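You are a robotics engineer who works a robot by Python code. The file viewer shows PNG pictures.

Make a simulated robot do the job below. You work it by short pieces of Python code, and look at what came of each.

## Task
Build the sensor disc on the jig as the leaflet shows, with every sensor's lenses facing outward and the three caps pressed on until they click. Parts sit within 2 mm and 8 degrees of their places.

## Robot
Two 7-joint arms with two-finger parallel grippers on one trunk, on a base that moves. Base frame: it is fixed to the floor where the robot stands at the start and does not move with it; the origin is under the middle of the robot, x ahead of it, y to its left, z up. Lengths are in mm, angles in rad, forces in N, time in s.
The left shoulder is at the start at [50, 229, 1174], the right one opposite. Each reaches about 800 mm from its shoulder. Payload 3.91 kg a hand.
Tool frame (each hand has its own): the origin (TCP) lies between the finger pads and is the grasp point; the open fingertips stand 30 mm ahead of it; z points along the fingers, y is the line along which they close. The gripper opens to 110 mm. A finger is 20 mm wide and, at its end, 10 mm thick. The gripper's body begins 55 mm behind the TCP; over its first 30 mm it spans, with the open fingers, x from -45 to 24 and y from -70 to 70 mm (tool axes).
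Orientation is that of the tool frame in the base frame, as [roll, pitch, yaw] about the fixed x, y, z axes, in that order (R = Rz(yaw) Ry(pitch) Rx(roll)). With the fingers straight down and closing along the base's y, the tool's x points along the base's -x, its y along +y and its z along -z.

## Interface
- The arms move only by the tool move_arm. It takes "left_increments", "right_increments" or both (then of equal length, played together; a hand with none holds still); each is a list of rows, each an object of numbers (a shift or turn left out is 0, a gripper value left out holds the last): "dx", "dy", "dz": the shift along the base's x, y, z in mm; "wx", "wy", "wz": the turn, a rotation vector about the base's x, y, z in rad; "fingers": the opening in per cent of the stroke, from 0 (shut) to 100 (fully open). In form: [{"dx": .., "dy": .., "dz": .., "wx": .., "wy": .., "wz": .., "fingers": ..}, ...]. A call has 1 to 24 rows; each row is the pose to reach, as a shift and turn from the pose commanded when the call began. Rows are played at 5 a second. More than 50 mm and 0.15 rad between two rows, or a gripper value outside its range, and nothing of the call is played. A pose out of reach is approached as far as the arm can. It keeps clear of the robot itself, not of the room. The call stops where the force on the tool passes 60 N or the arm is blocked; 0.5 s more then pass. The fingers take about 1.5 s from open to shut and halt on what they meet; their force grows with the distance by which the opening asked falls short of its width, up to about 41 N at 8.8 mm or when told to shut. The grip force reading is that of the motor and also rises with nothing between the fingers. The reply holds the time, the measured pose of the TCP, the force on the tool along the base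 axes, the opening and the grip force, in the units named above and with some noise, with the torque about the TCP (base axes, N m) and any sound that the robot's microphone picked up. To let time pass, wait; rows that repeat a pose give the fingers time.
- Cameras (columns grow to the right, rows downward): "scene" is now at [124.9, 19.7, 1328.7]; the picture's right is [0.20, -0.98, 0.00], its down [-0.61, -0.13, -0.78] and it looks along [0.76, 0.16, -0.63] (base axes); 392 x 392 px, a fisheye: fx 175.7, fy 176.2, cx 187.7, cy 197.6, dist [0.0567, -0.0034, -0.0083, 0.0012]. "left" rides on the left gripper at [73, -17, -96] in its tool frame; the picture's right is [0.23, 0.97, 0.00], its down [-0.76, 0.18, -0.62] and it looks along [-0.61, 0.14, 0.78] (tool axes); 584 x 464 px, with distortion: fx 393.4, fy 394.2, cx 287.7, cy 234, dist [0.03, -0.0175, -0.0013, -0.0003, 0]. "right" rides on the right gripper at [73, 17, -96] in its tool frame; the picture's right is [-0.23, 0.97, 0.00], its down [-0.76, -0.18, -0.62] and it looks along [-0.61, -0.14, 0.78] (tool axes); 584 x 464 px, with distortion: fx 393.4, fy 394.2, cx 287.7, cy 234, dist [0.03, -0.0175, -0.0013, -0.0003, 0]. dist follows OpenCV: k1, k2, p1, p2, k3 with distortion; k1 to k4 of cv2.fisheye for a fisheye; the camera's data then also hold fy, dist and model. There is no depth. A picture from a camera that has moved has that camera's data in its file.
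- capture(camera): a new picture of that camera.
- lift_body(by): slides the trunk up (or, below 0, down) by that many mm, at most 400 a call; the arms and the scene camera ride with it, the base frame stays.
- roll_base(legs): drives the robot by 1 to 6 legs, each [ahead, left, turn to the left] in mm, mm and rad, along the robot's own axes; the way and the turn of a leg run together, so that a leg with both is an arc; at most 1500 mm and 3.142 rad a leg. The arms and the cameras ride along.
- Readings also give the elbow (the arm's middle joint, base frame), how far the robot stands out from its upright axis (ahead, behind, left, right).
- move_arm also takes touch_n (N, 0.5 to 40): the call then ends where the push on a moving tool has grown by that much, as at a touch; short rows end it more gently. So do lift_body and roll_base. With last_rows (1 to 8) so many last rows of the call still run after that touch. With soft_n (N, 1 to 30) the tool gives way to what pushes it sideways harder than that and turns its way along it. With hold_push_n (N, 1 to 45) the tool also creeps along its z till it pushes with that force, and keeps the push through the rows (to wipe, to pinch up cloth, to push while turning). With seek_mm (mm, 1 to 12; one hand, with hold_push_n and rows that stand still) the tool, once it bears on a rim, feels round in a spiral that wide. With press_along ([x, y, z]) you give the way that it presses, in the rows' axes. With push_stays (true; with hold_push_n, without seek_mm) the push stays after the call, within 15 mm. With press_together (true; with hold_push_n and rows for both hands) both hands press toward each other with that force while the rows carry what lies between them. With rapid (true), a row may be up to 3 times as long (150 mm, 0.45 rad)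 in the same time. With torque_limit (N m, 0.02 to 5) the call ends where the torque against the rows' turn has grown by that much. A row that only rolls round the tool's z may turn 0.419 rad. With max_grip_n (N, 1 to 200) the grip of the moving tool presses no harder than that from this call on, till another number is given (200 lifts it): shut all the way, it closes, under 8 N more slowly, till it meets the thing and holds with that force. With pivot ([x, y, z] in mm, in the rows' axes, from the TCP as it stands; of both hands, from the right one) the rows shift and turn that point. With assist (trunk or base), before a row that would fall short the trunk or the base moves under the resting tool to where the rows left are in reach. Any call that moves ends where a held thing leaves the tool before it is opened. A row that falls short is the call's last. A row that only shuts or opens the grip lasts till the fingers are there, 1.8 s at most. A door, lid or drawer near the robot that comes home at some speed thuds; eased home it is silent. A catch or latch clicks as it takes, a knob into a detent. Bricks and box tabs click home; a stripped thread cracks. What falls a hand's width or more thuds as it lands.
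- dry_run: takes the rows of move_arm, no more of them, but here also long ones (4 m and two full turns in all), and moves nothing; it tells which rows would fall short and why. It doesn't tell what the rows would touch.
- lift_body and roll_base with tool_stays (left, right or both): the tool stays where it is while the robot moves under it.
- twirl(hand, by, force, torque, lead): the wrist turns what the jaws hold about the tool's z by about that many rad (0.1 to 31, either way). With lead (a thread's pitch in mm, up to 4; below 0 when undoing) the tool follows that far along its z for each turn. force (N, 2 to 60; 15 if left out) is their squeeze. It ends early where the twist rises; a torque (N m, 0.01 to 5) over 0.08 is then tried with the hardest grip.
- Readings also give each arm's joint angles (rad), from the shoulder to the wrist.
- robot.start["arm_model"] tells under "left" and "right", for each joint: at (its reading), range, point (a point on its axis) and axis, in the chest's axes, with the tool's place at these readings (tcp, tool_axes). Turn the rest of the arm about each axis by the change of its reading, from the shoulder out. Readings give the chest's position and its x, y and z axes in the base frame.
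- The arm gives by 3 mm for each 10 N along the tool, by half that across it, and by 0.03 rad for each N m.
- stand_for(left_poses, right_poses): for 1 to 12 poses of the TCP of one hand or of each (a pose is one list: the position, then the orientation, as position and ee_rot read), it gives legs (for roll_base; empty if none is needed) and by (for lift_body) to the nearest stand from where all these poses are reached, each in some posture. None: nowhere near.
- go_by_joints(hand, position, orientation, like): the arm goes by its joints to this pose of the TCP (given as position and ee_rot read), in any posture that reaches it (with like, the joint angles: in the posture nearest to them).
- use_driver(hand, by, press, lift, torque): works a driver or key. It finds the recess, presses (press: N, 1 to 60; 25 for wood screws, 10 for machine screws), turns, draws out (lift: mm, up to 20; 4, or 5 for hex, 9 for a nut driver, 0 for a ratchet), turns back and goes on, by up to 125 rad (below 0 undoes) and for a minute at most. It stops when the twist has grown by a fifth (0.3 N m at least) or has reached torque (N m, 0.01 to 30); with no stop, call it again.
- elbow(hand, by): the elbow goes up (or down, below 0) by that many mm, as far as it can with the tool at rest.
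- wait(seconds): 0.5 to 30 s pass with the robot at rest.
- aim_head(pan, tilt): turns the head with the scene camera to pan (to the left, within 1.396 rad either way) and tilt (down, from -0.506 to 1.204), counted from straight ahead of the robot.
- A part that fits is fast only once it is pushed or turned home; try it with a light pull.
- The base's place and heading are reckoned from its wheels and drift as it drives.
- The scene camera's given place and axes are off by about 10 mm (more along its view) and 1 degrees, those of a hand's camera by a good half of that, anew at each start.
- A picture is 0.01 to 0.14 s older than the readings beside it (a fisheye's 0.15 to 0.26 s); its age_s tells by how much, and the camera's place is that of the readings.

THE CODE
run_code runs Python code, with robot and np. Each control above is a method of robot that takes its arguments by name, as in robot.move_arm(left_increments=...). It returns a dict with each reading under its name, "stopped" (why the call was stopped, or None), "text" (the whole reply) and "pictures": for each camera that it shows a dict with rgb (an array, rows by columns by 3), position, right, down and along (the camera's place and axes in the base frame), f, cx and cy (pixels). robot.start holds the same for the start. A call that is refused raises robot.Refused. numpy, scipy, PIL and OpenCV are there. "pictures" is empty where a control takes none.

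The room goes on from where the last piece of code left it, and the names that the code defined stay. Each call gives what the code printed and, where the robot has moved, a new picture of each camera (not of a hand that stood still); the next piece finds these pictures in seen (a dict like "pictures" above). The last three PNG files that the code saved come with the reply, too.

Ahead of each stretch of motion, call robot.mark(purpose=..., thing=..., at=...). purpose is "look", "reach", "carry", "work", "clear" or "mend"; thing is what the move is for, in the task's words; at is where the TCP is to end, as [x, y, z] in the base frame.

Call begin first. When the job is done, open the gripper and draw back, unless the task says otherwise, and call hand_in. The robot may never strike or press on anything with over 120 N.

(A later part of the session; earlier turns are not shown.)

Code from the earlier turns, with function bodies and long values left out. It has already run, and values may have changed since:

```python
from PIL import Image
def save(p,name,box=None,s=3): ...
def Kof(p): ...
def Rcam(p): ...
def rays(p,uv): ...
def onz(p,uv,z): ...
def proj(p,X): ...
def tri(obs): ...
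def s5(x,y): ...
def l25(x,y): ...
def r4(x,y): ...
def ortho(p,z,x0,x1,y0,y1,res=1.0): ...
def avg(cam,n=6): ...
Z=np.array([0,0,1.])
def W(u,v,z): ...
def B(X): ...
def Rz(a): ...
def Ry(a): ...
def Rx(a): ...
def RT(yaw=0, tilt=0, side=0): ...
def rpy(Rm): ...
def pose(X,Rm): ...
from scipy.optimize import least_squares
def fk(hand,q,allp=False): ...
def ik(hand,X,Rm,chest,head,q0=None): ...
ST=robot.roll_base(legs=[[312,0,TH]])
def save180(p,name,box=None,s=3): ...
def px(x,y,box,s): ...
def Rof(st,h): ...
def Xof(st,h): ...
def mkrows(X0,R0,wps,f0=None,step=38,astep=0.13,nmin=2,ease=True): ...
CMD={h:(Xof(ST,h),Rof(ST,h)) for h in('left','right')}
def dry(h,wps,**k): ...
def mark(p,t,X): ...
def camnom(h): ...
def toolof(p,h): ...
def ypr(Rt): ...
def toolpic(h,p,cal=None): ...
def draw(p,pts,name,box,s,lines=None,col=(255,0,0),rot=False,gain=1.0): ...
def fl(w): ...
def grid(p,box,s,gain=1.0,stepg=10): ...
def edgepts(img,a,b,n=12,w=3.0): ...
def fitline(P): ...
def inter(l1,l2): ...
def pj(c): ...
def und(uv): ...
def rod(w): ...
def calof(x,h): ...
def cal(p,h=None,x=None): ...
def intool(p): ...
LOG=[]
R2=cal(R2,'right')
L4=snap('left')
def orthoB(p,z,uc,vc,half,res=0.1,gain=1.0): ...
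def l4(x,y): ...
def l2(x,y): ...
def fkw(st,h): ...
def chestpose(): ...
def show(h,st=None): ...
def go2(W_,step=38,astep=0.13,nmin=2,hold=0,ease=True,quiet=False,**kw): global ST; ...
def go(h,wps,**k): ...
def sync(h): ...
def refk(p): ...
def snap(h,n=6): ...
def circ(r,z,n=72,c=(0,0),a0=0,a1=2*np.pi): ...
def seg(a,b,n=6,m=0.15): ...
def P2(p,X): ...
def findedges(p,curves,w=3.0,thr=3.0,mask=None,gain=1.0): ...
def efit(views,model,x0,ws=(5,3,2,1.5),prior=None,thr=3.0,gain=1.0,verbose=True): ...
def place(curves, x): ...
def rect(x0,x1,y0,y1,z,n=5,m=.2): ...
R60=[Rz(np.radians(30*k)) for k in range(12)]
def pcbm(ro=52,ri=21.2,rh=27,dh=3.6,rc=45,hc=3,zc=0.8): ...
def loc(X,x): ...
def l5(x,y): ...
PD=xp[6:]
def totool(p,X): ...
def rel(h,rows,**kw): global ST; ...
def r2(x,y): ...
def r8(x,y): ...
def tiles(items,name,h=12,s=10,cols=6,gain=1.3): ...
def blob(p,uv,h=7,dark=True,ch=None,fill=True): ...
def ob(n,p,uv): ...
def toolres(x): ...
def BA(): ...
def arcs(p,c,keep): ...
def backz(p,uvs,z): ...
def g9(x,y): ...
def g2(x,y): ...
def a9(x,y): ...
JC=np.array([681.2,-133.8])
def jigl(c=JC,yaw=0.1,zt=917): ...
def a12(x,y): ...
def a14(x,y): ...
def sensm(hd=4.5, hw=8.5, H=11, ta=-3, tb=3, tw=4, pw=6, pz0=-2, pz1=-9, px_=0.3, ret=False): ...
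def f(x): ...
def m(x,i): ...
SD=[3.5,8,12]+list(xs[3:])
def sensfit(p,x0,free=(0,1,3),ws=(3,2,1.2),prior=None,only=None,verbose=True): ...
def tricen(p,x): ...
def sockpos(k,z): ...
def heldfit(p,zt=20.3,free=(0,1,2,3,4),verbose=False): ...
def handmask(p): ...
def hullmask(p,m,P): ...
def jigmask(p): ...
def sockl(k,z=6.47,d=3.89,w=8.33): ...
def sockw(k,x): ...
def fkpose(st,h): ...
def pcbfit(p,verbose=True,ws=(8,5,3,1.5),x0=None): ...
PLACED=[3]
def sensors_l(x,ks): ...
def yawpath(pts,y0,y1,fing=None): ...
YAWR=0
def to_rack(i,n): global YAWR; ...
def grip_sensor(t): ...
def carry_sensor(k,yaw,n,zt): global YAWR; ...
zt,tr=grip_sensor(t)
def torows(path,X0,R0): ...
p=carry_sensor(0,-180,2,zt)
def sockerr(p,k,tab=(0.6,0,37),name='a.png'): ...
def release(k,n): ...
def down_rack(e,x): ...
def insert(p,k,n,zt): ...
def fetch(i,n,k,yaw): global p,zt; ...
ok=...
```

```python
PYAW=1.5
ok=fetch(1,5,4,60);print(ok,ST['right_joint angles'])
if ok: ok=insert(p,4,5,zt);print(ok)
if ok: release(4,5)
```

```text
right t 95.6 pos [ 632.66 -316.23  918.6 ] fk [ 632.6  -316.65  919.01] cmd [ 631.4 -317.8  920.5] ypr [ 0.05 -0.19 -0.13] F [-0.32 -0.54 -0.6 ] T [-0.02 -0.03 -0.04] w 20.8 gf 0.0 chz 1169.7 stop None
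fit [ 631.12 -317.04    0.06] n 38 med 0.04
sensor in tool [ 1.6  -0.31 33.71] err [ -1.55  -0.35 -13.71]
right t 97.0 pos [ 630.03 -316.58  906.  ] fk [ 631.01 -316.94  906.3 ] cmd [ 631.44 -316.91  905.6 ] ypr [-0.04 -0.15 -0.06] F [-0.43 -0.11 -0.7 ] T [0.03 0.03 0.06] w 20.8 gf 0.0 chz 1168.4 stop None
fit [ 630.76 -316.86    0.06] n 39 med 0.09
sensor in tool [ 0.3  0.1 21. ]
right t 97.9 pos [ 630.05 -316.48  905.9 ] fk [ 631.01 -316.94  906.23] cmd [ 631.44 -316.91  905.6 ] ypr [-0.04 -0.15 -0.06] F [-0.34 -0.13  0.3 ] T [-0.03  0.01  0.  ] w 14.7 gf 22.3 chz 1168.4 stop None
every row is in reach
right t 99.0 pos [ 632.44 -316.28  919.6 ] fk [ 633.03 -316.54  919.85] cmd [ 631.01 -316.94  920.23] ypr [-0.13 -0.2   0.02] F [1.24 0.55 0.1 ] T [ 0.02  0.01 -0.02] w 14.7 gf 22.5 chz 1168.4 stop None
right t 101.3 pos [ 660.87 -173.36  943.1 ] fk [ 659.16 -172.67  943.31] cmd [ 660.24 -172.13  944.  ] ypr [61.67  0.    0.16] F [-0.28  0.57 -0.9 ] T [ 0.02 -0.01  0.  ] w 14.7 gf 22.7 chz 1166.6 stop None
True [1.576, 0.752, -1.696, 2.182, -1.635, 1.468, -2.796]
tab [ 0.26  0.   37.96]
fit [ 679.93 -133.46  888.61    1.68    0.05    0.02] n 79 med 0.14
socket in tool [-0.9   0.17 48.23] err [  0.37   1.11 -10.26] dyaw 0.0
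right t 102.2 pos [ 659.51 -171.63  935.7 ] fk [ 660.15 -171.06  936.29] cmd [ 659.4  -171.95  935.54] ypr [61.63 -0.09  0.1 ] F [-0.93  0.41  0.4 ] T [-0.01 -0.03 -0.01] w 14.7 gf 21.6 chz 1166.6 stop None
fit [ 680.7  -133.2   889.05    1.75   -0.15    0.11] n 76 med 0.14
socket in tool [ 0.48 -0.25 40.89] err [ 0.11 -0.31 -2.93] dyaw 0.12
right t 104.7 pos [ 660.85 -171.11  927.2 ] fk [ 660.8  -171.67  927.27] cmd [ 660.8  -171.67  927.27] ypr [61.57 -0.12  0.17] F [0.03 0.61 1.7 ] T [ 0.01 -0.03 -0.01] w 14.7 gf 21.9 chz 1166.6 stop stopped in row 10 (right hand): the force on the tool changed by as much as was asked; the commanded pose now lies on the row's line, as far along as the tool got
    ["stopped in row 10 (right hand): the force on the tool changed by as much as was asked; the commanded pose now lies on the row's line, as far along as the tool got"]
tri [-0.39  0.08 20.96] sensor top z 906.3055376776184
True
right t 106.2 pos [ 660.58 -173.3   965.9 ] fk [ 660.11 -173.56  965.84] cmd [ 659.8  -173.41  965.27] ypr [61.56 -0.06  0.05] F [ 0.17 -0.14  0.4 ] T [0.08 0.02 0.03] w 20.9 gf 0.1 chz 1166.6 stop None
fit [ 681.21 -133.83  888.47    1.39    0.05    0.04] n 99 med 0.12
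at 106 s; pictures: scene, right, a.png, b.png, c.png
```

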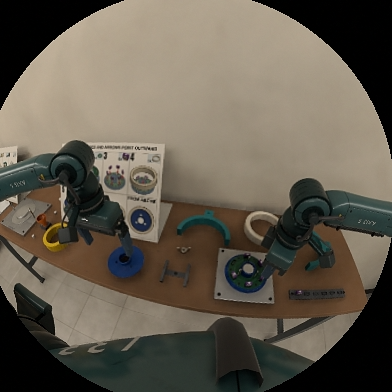

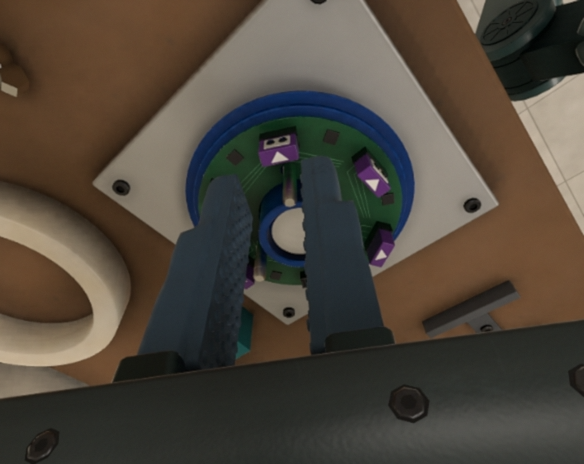

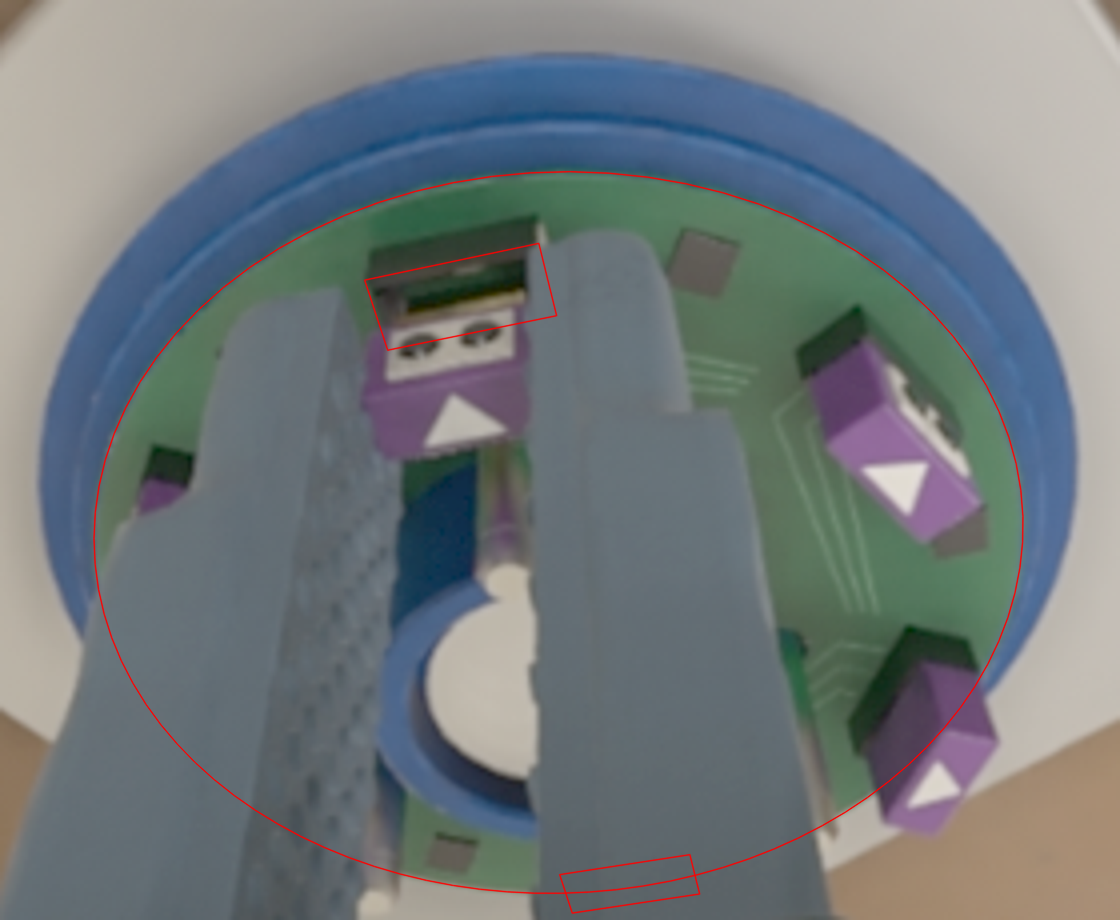

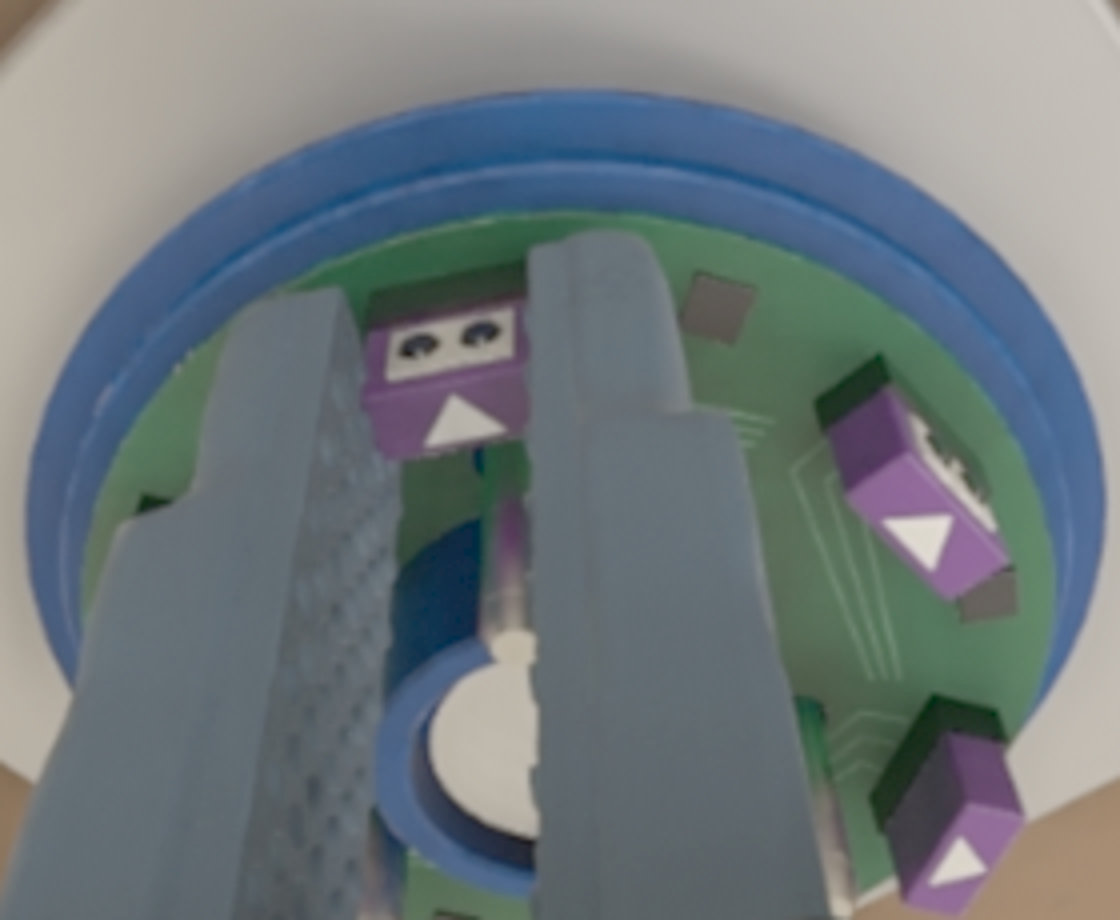

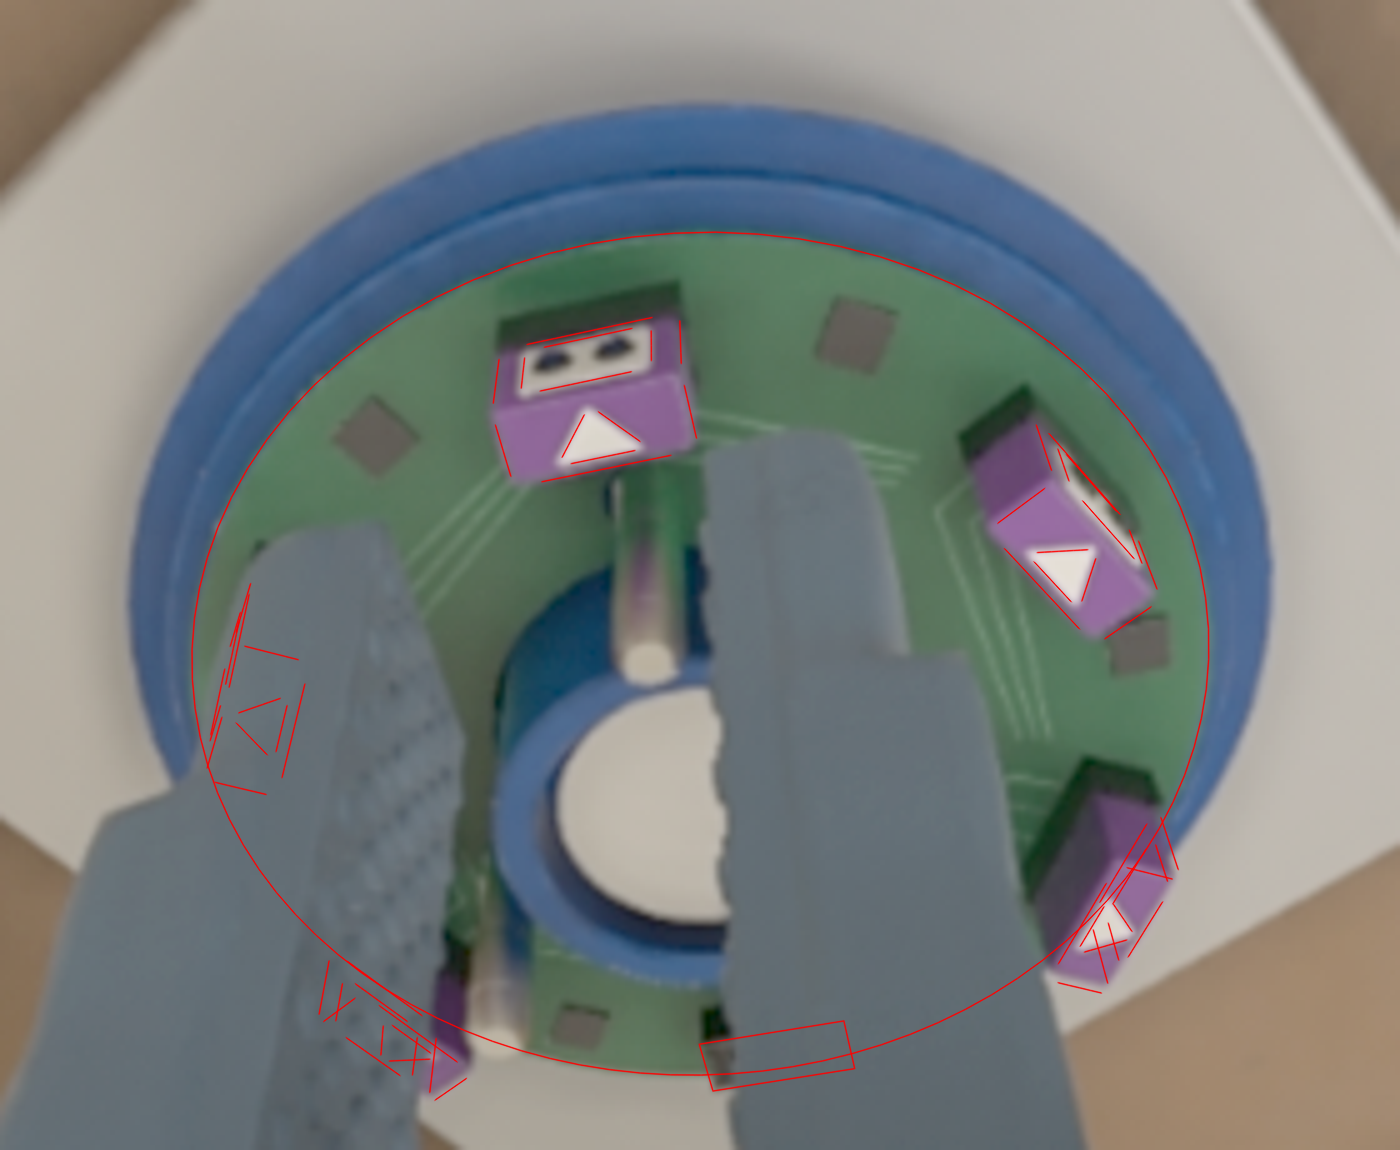

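```python
PYAW=1.3;Rring=LOG[-1]
ok=fetch(0,6,1,-120);print(ok,ST['right_joint angles'])
if ok: ok=insert(p,1,6,zt);print(ok)
if ok: release(1,6)
```

```text
right t 108.6 pos [ 630.44 -287.3   918.  ] fk [ 630.22 -286.51  918.12] cmd [ 631.4 -286.8  920.5] ypr [-0.09  0.1   0.04] F [ 0.38 -0.59 -0.3 ] T [-0.01 -0.02  0.02] w 20.9 gf 0.1 chz 1166.6 stop None
fit [ 630.52 -285.68    0.13] n 39 med 0.05
sensor in tool [-0.36  0.81 32.82] err [  0.34   0.82 -12.82]
right t 110.0 pos [ 632.01 -286.21  905.5 ] fk [ 631.37 -286.07  905.88] cmd [ 630.47 -285.9   905.6 ] ypr [-0.07  0.09  0.04] F [ 0.06  0.29 -0.6 ] T [-0.03 -0.05  0.04] w 20.9 gf 0.0 chz 1166.6 stop None
fit [ 630.36 -286.      0.15] n 39 med 0.08
sensor in tool [ 0.99  0.05 20.58]
right t 111.0 pos [ 631.93 -286.09  905.5 ] fk [ 631.54 -286.15  905.88] cmd [ 630.47 -285.9   905.6 ] ypr [-0.06  0.03  0.01] F [-0.39 -0.84  0.2 ] T [ 0.02 -0.02  0.  ] w 14.6 gf 23.0 chz 1166.6 stop None
every row is in reach
right t 112.0 pos [ 632.03 -286.11  921.5 ] fk [ 632.14 -286.44  921.35] cmd [ 631.54 -286.15  919.88] ypr [-0.09 -0.12  0.09] F [-0.84 -1.05  0.  ] T [ 0.02 -0.01  0.  ] w 14.6 gf 23.5 chz 1166.6 stop None
right t 115.8 pos [702.76 -97.21 945.  ] fk [702.69 -97.52 945.56] cmd [701.89 -95.74 944.  ] ypr [-118.71   -0.18   -0.02] F [-0.28  0.57  0.2 ] T [ 0.02 -0.   -0.03] w 14.6 gf 22.6 chz 1169.8 stop None
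True [1.553, 0.468, -1.658, 1.909, -1.616, 1.489, 0.363]
tab [ 0.65  0.   37.58]
fit [ 681.48 -133.66  889.35    1.4     0.08   -0.01] n 85 med 0.22
socket in tool [ 1.75 -1.3  49.78] err [ -0.64   1.56 -12.2 ] dyaw 0.12
right t 116.7 pos [703.16 -94.43 935.7 ] fk [702.09 -95.03 936.06] cmd [702.28 -96.5  935.86] ypr [-118.71   -0.19   -0.1 ] F [-0.05  0.73 -0.2 ] T [ 0.03 -0.01  0.01] w 14.6 gf 23.0 chz 1169.8 stop None
fit [ 681.1  -133.97  888.69    1.19    0.08   -0.19] n 73 med 0.18
socket in tool [-0.61  0.45 41.05] err [-0.22 -1.32 -3.47] dyaw -0.1
right t 119.2 pos [702.16 -94.32 926.8 ] fk [701.21 -95.25 926.95] cmd [701.21 -95.25 926.95] ypr [-118.62   -0.13   -0.06] F [-0.23  0.36  0.4 ] T [-0.    0.04  0.01] w 14.6 gf 22.9 chz 1169.7 stop stopped in row 10 (right hand): the force on the tool changed by as much as was asked; the commanded pose now lies on the row's line, as far along as the tool got
    ["stopped in row 10 (right hand): the force on the tool changed by as much as was asked; the commanded pose now lies on the row's line, as far along as the tool got"]
tri [ 0.04  0.19 20.58] sensor top z 906.3710139127363
True
right t 120.8 pos [701.09 -93.57 963.  ] fk [702.35 -94.12 964.06] cmd [702.21 -93.52 964.95] ypr [-118.63   -0.05    0.06] F [-0.15  0.24 -0.6 ] T [ 0.01  0.02 -0.03] w 21.1 gf 0.1 chz 1169.7 stop None
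fit [ 681.31 -133.65  888.96    1.7    -0.02    0.01] n 106 med 0.16
at 121 s; pictures: scene, right, a.png, b.png, c.png
```

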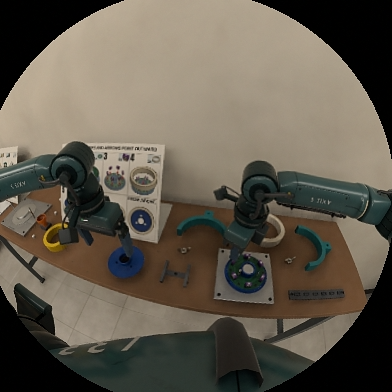

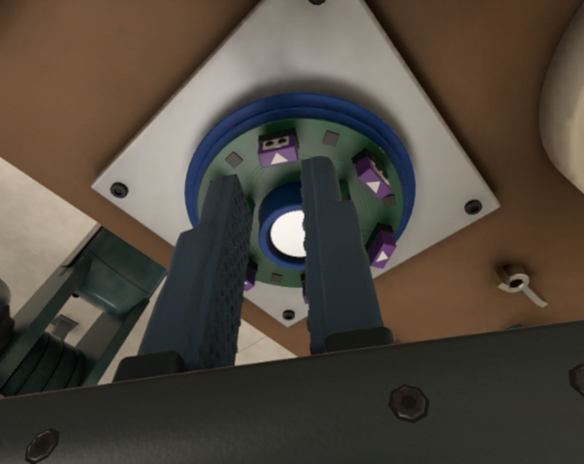

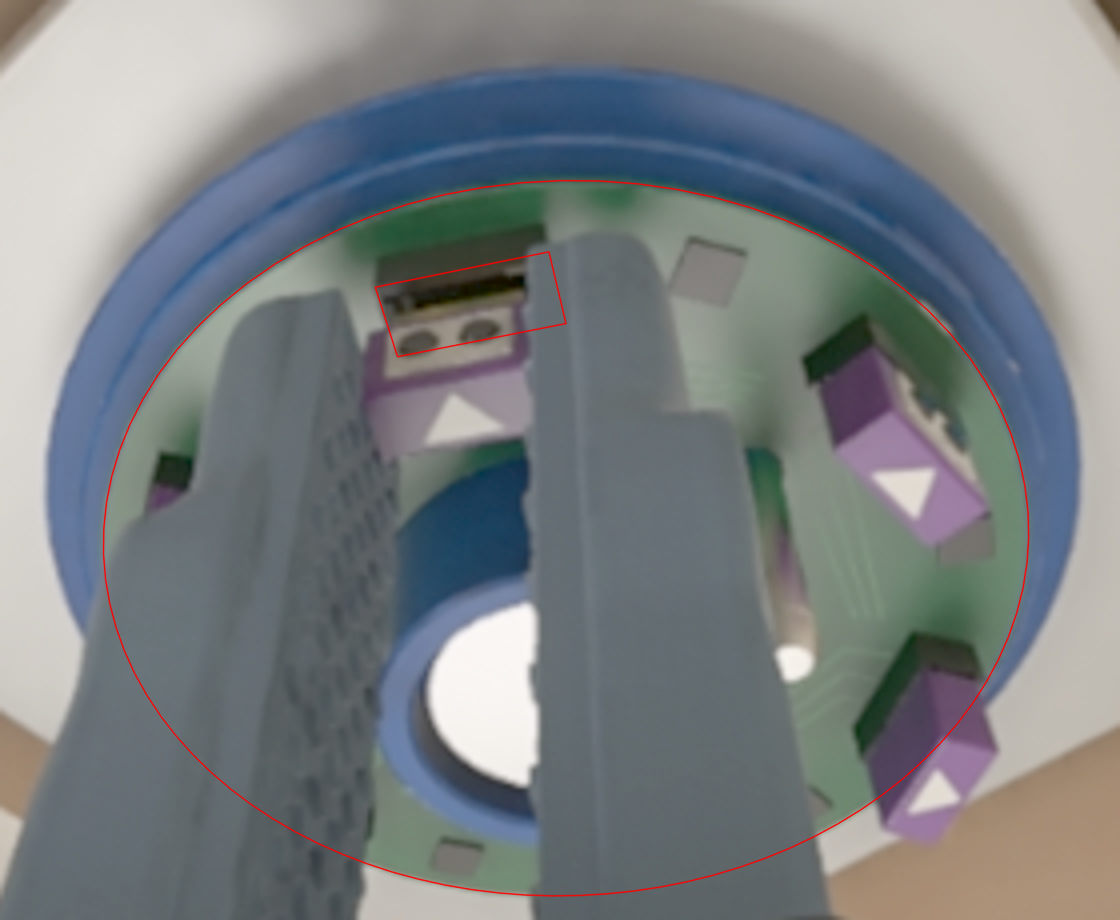

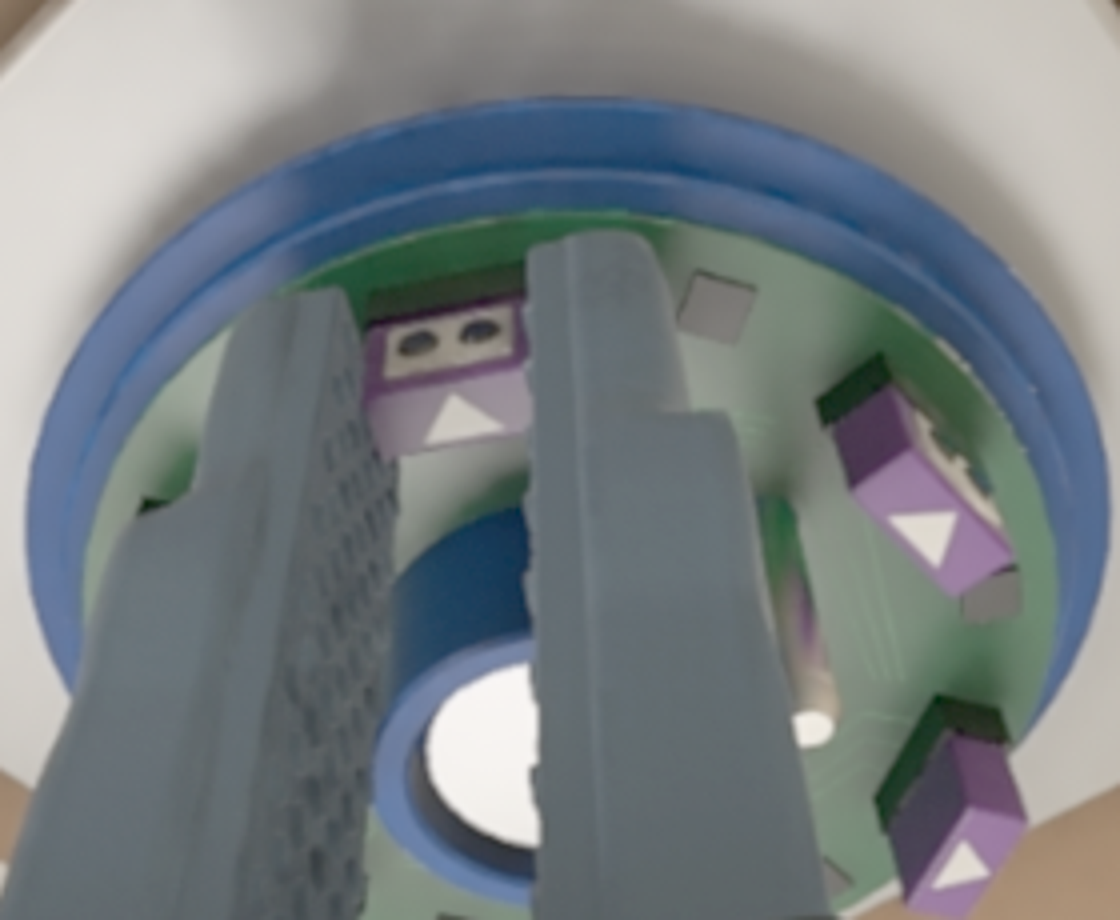

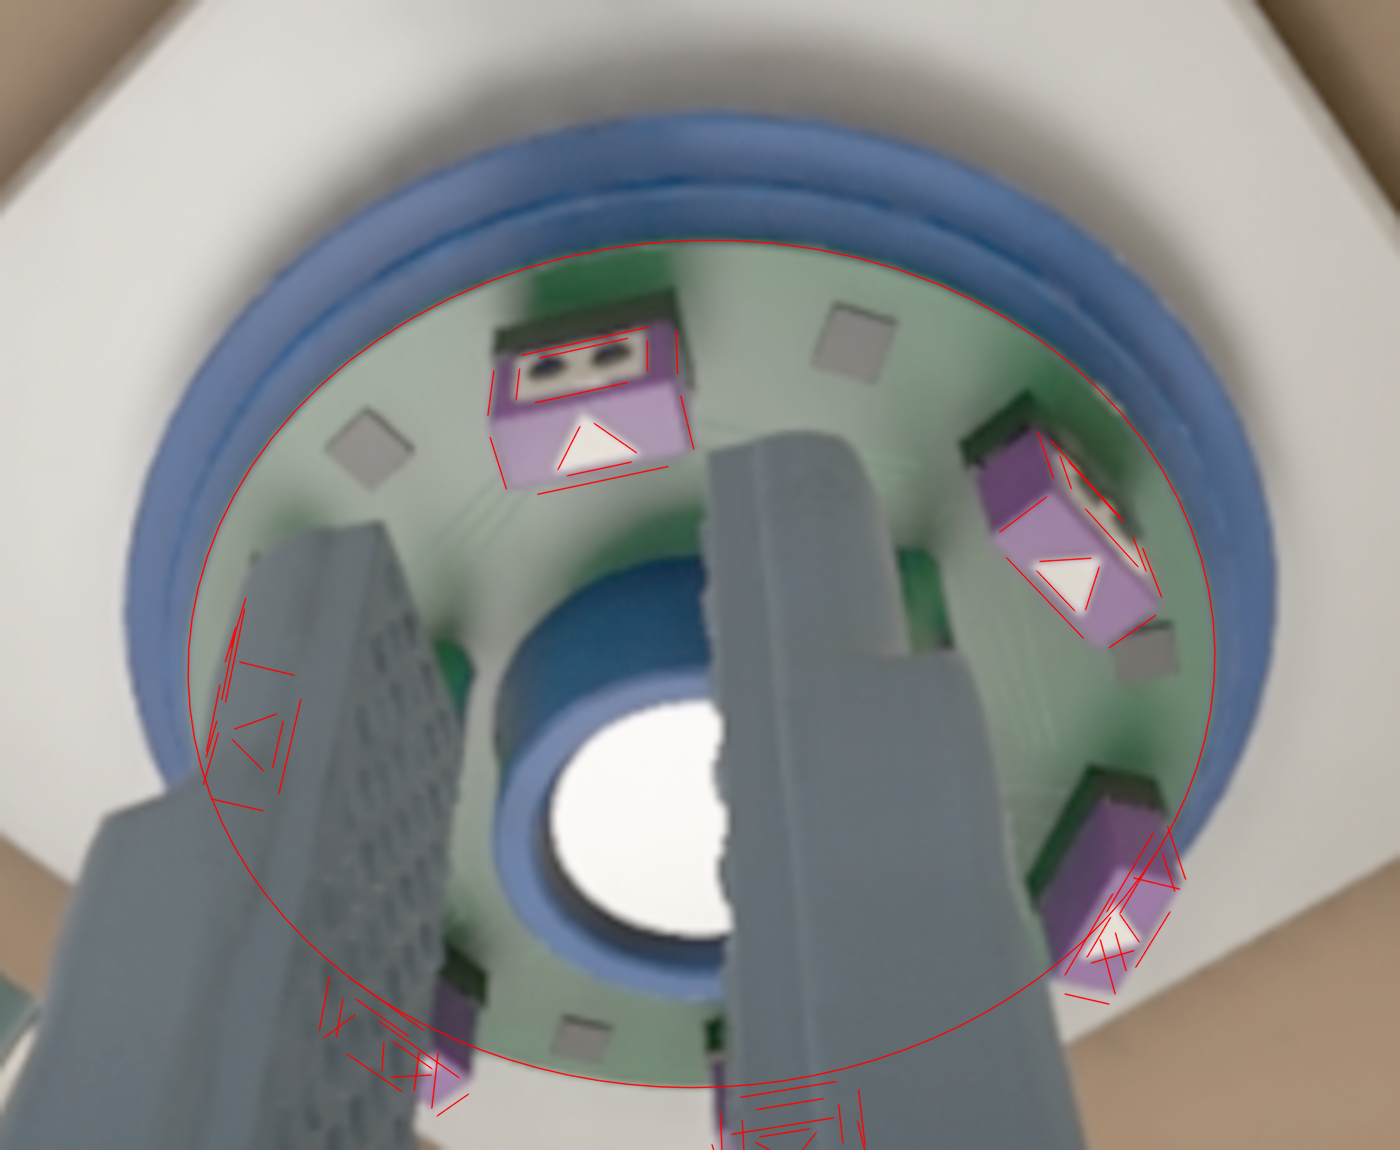

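```python
def cfit(q):
    q=np.array(q)[:,:2];s=least_squares(lambda x:np.linalg.norm(q-x[:2],axis=1)-x[2],list(q.mean(0))+[50]);return np.r_[s.x,np.abs(s.fun).max()]
inner=[r2(*a) for a in [(410,954),(520,980),(590,1045),(610,1110),(560,1220),(470,1276),(380,1291),(270,1262),(188,1150),(215,1055),(300,980)]]
outer=[r2(*a) for a in [(670,1110),(640,1205),(540,1295),(390,1334),(240,1300),(150,1220),(127,1130)]]
bot=[r2(*a) for a in [(220,1160),(290,1213),(380,1229),(480,1208),(560,1150),(592,1080)]]
print('bottom',cfit(backz(R2,bot,860)))
for z in(886,890,894): print(z,cfit(backz(R2,inner,z)),cfit(backz(R2,outer,z)))
print('yellow',cfit(backz(L4,[(365,297),(380,328),(420,342),(460,335),(385,255),(515,250)],895)))
def ringl(c,z0=860,H=31,ri=55,ro=70): return place([circ(ri,z0),circ(ri,z0+H),circ(ro,z0),circ(ro,z0+H)],[c[0],c[1],0,0])
c=cfit(backz(R2,bot,860))
a=draw(Rring,None,None,(0,165,170,385),4.5,ringl(c),gain=1.3);b=draw(R2,None,None,(260,162,400,272),9,ringl(c),gain=1.3)
Image.fromarray(np.hstack([a,b])).save('a.png')
```

```text
bottom [ 864.07 -206.81   55.56    0.37]
886 [ 864.94 -207.37   55.26    0.59] [ 865.25 -207.58   71.55    0.38]
890 [ 861.89 -207.16   54.73    0.59] [ 862.2  -207.37   70.87    0.38]
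894 [ 858.84 -206.95   54.2     0.58] [ 859.14 -207.16   70.18    0.37]
yellow [658.05 493.76  52.1    1.73]
at 121 s; pictures: none, as the robot has not moved
```

View /workdir/runs/start0/a.png

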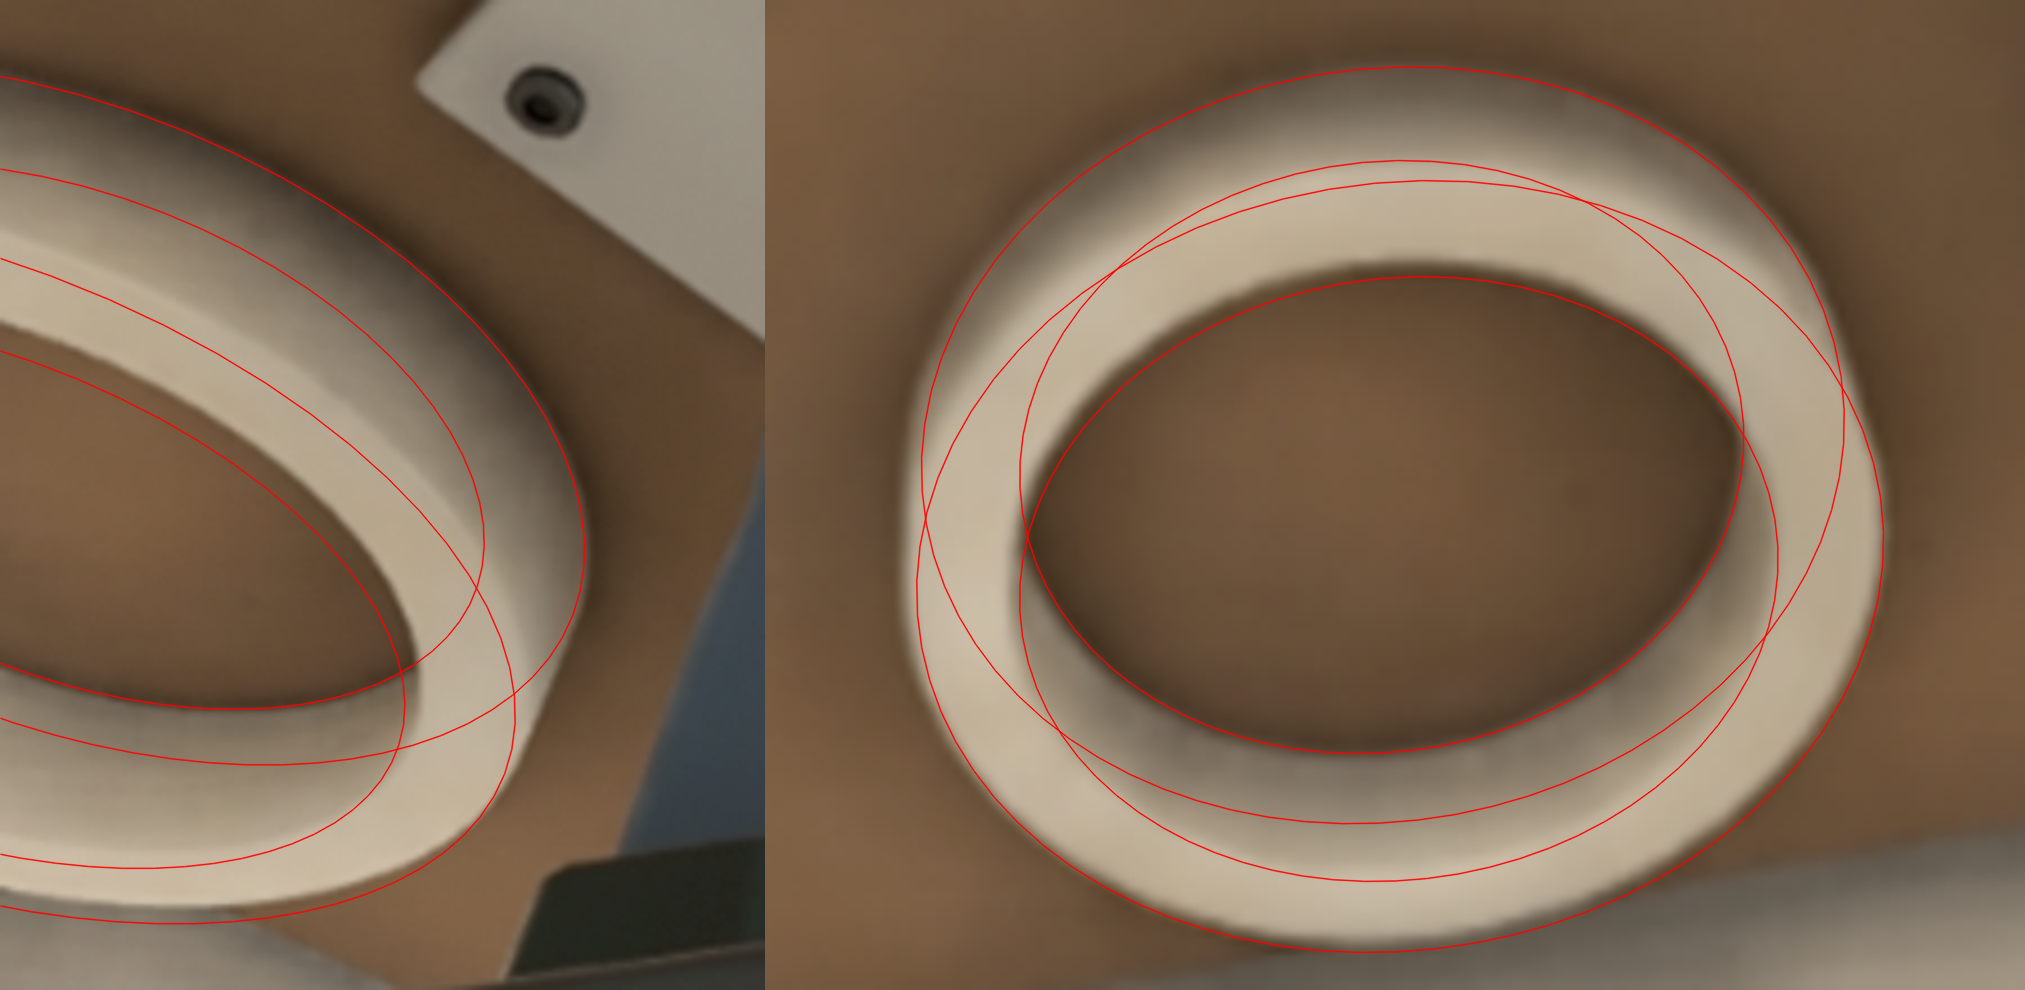

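```python
mark("reach","white ring",W(864,-144,903));sync('right')
X0=CMD['right'][0]
wp=yawpath([X0,W(740,-105,975),W(840,-138,968),W(864,-144,950)],YAWR,0,32)+[(W(864,-144,932),RT(0),32)]
r=dry('right',wp,astep=.14)
if 'every row' in r['text']:
    go('right',wp,astep=.14,max_grip_n=200);YAWR=0
    R30=snap('right')
    draw(R30,None,'a.png',(0,0,440,400),3,ringl([864,-207],860,27,55.3,71),gain=1.2)
```

```text
every row is in reach
right t 124.6 pos [ 865.1  -143.66  931.  ] fk [ 864.43 -143.24  931.87] cmd [ 864. -144.  932.] ypr [-0.18  0.44  0.06] F [-0.27  0.16  0.8 ] T [-0.05  0.01  0.  ] w 32.0 gf 0.1 chz 1169.8 stop None
at 125 s; pictures: scene, right, a.png
```

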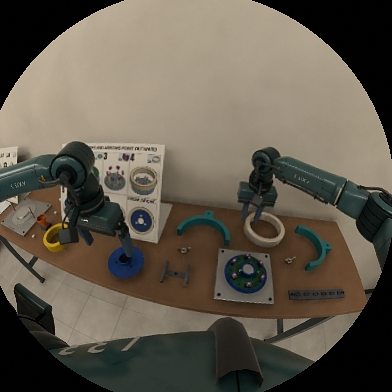

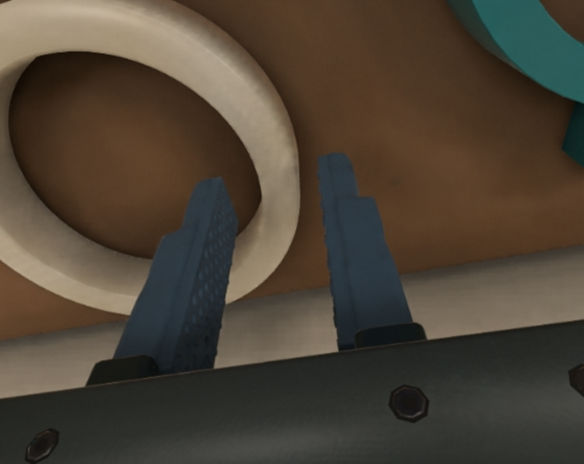

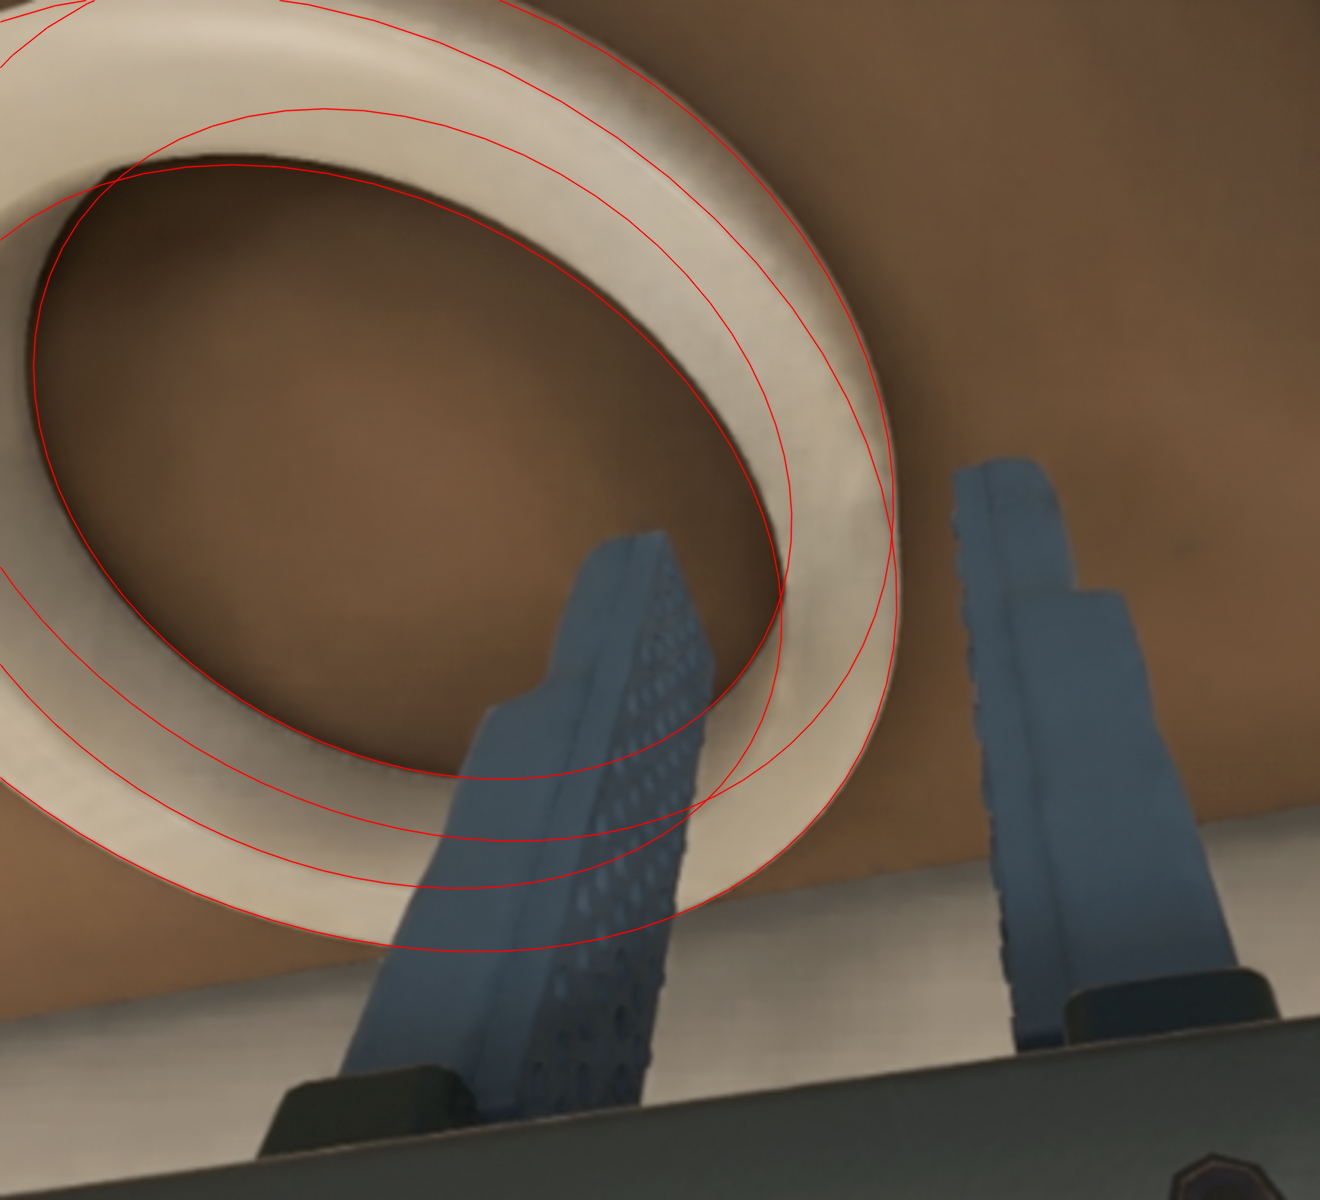

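```python
rd=np.radians
def ringm(ri=55.8,ro=71.3,H=27):
    return [circ(ri,H,40,a0=rd(100),a1=rd(215)),circ(ri,0,50,a0=rd(-115),a1=rd(55)),circ(ro,H,40,a0=rd(-50),a1=rd(80)),circ(ro,0,16,a0=rd(105),a1=rd(150))]
xr=efit([(R30,handmask(R30))],lambda x,i:place(ringm(*x[2:]),[x[0],x[1],860,0]),[863.6,-207,55.7,71.3,27],ws=(5,3,1.5))
RD=xr[2:]
rm=(RD[0]+RD[1])/2-.45
sync('right')
go('right',[(W(xr[0],xr[1]+rm,916),RT(0),28),(W(xr[0],xr[1]+rm,903),RT(0),28)],step=8,touch_n=6)
R31=snap('right')
x31=efit([(R31,handmask(R31))],lambda x,i:place(ringm(*RD),x),[xr[0],xr[1],860,0,0,0],ws=(6,3,1.5),prior=[5,5,3,.01,2,2]);print(totool(R31,W(*x31[:3])))
if not ST['stopped']:
    rel('right',[(0,0,0,0),(0,0,0,0)],max_grip_n=200)
    mark("carry","white ring",W(681,-134+rm,924))
    sync('right');go('right',[(CMD['right'][0]+Z*30,CMD['right'][1])],step=14)
    R32=snap('right')
    x32=efit([(R32,handmask(R32))],lambda x,i:place(ringm(*RD),x),x31+np.r_[B(R32['X']-R31['X']),0,0,0],ws=(12,8,5,3,1.5),prior=[5,5,3,.01,3,3]);print(totool(R32,W(*x32[:3])))
    draw(R32,None,'a.png',(0,0,440,400),3,place(ringm(*RD),x32),gain=1.2)
```

```text
fit [ 863.72 -207.     56.05   71.43   26.78] n 102 med 0.11
right t 126.2 pos [ 864.08 -143.64  903.2 ] fk [ 863.97 -143.81  903.63] cmd [ 863.72 -143.71  903.  ] ypr [ 0.33 -0.17 -0.34] F [ 0.16  0.27 -0.5 ] T [-0.03  0.02  0.02] w 28.3 gf 0.1 chz 1169.8 stop None
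fit [ 864.14 -207.15  860.36    0.     -0.04   -0.05] n 87 med 0.09
[  0.32 -63.08  43.64]
right t 127.2 pos [ 864.03 -143.43  903.3 ] fk [ 863.97 -143.81  903.66] cmd [ 863.72 -143.71  903.  ] ypr [ 0.22 -0.17 -0.34] F [ 0.15 -0.24 -0.6 ] T [ 0.01  0.01 -0.01] w 15.2 gf 41.2 chz 1169.8 stop None
right t 128.3 pos [ 863.57 -143.64  932.  ] fk [ 863.36 -144.01  933.62] cmd [ 863.97 -143.81  933.66] ypr [ 0.2  -0.21 -0.13] F [ 0.22  0.57 -1.7 ] T [0.05 0.01 0.  ] w 15.3 gf 40.8 chz 1169.8 stop None
fit [ 863.47 -207.52  890.2     0.     -0.1     0.12] n 74 med 0.11
[  0.27 -63.42  43.57]
at 128 s; pictures: scene, right, a.png
```

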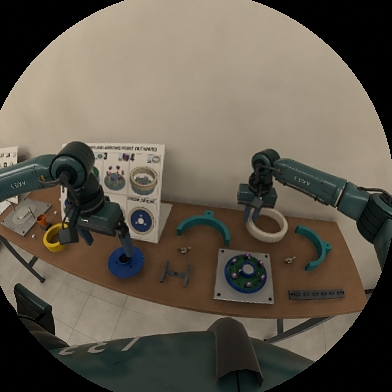

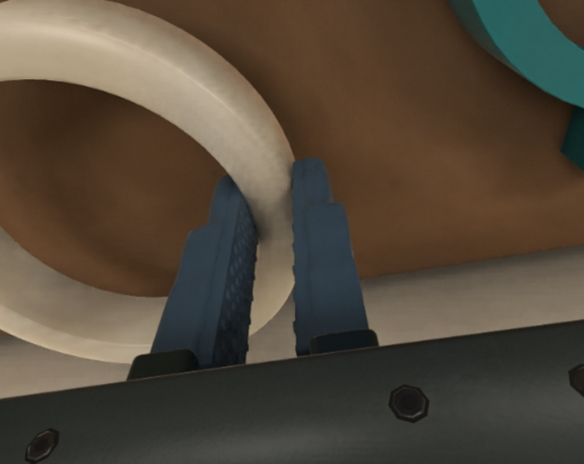

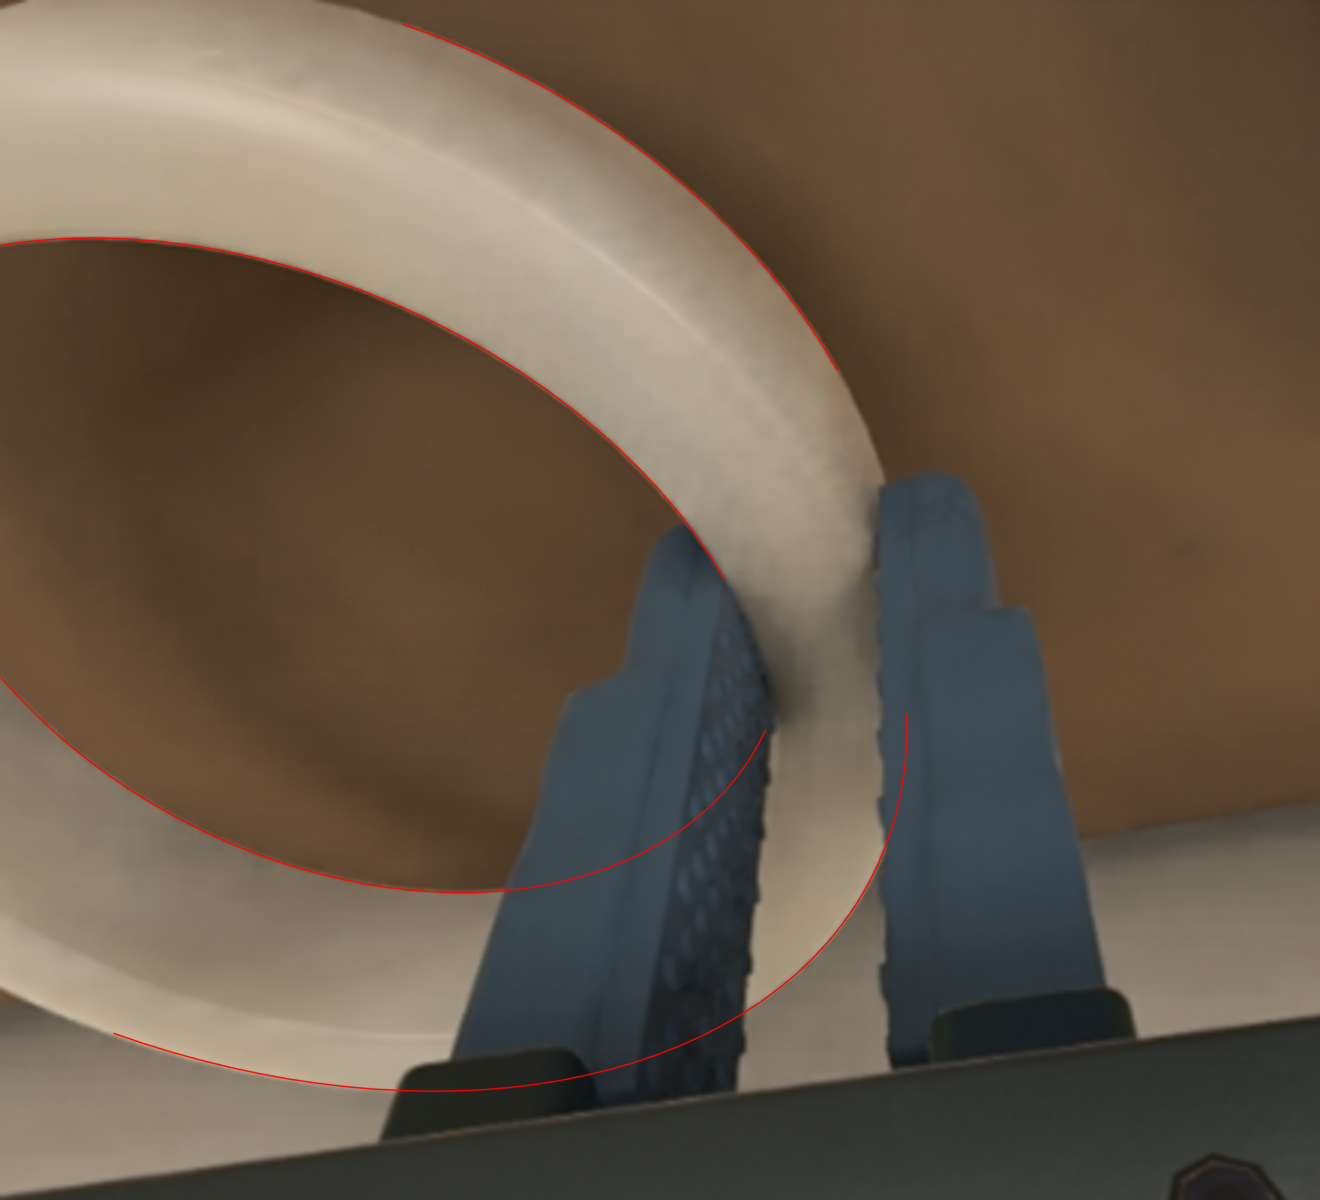

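```python
RTL=np.array([0.27,-63.42,43.57]);Rk=RT(rd(1.2))
def tcp_ring(z): return W(681,-133.8,z)-Rk@RTL
sync('right')
go('right',[(W(850,-139,968),RT(0)),(W(800,-120,980),Rk),(tcp_ring(934)+W(14,-5,0),Rk),(tcp_ring(922),Rk),(tcp_ring(899),Rk)],step=30)
R33=snap('right')
def ringfit(p):
    x0=np.r_[B(p['X']+p['Rt']@RTL),0,0,0]
    return efit([(p,handmask(p))],lambda x,i:place(ringm(*RD),x),x0,ws=(3,1.5),prior=[5,5,3,.01,3,3])
x33=ringfit(R33);print(totool(R33,W(*x33[:3])))
def jigl(c=JC,yaw=0.0,zt=918):
    ls=[circ(14.3,904),circ(20.1,907.5),circ(60,881)]+[circ(1.8,zt,20,(27,0))@R60[4*k].T for k in range(3)]
    return place(ls,[c[0],c[1],0,yaw])
xn=[681,-133.8,888.4,1.5,0,0]
draw(R33,None,'a.png',(0,0,440,400),3,jigl([681,-133.8])+sum([sensors_l(xn,[k])[:3] for k in range(6)],[]),gain=1.4);
```

```text
right t 130.8 pos [679.85 -72.6  941.9 ] fk [679.88 -71.46 942.34] cmd [679.94 -70.39 942.57] ypr [ 1.1   0.04 -0.07] F [-0.51  0.01 -2.  ] T [0.11 0.02 0.01] w 15.3 gf 40.9 chz 1169.3 stop None
fit [ 680.91 -134.92  898.79    0.      0.11    0.2 ] n 75 med 0.08
[  0.16 -63.41  43.63]
at 131 s; pictures: scene, right, a.png
```

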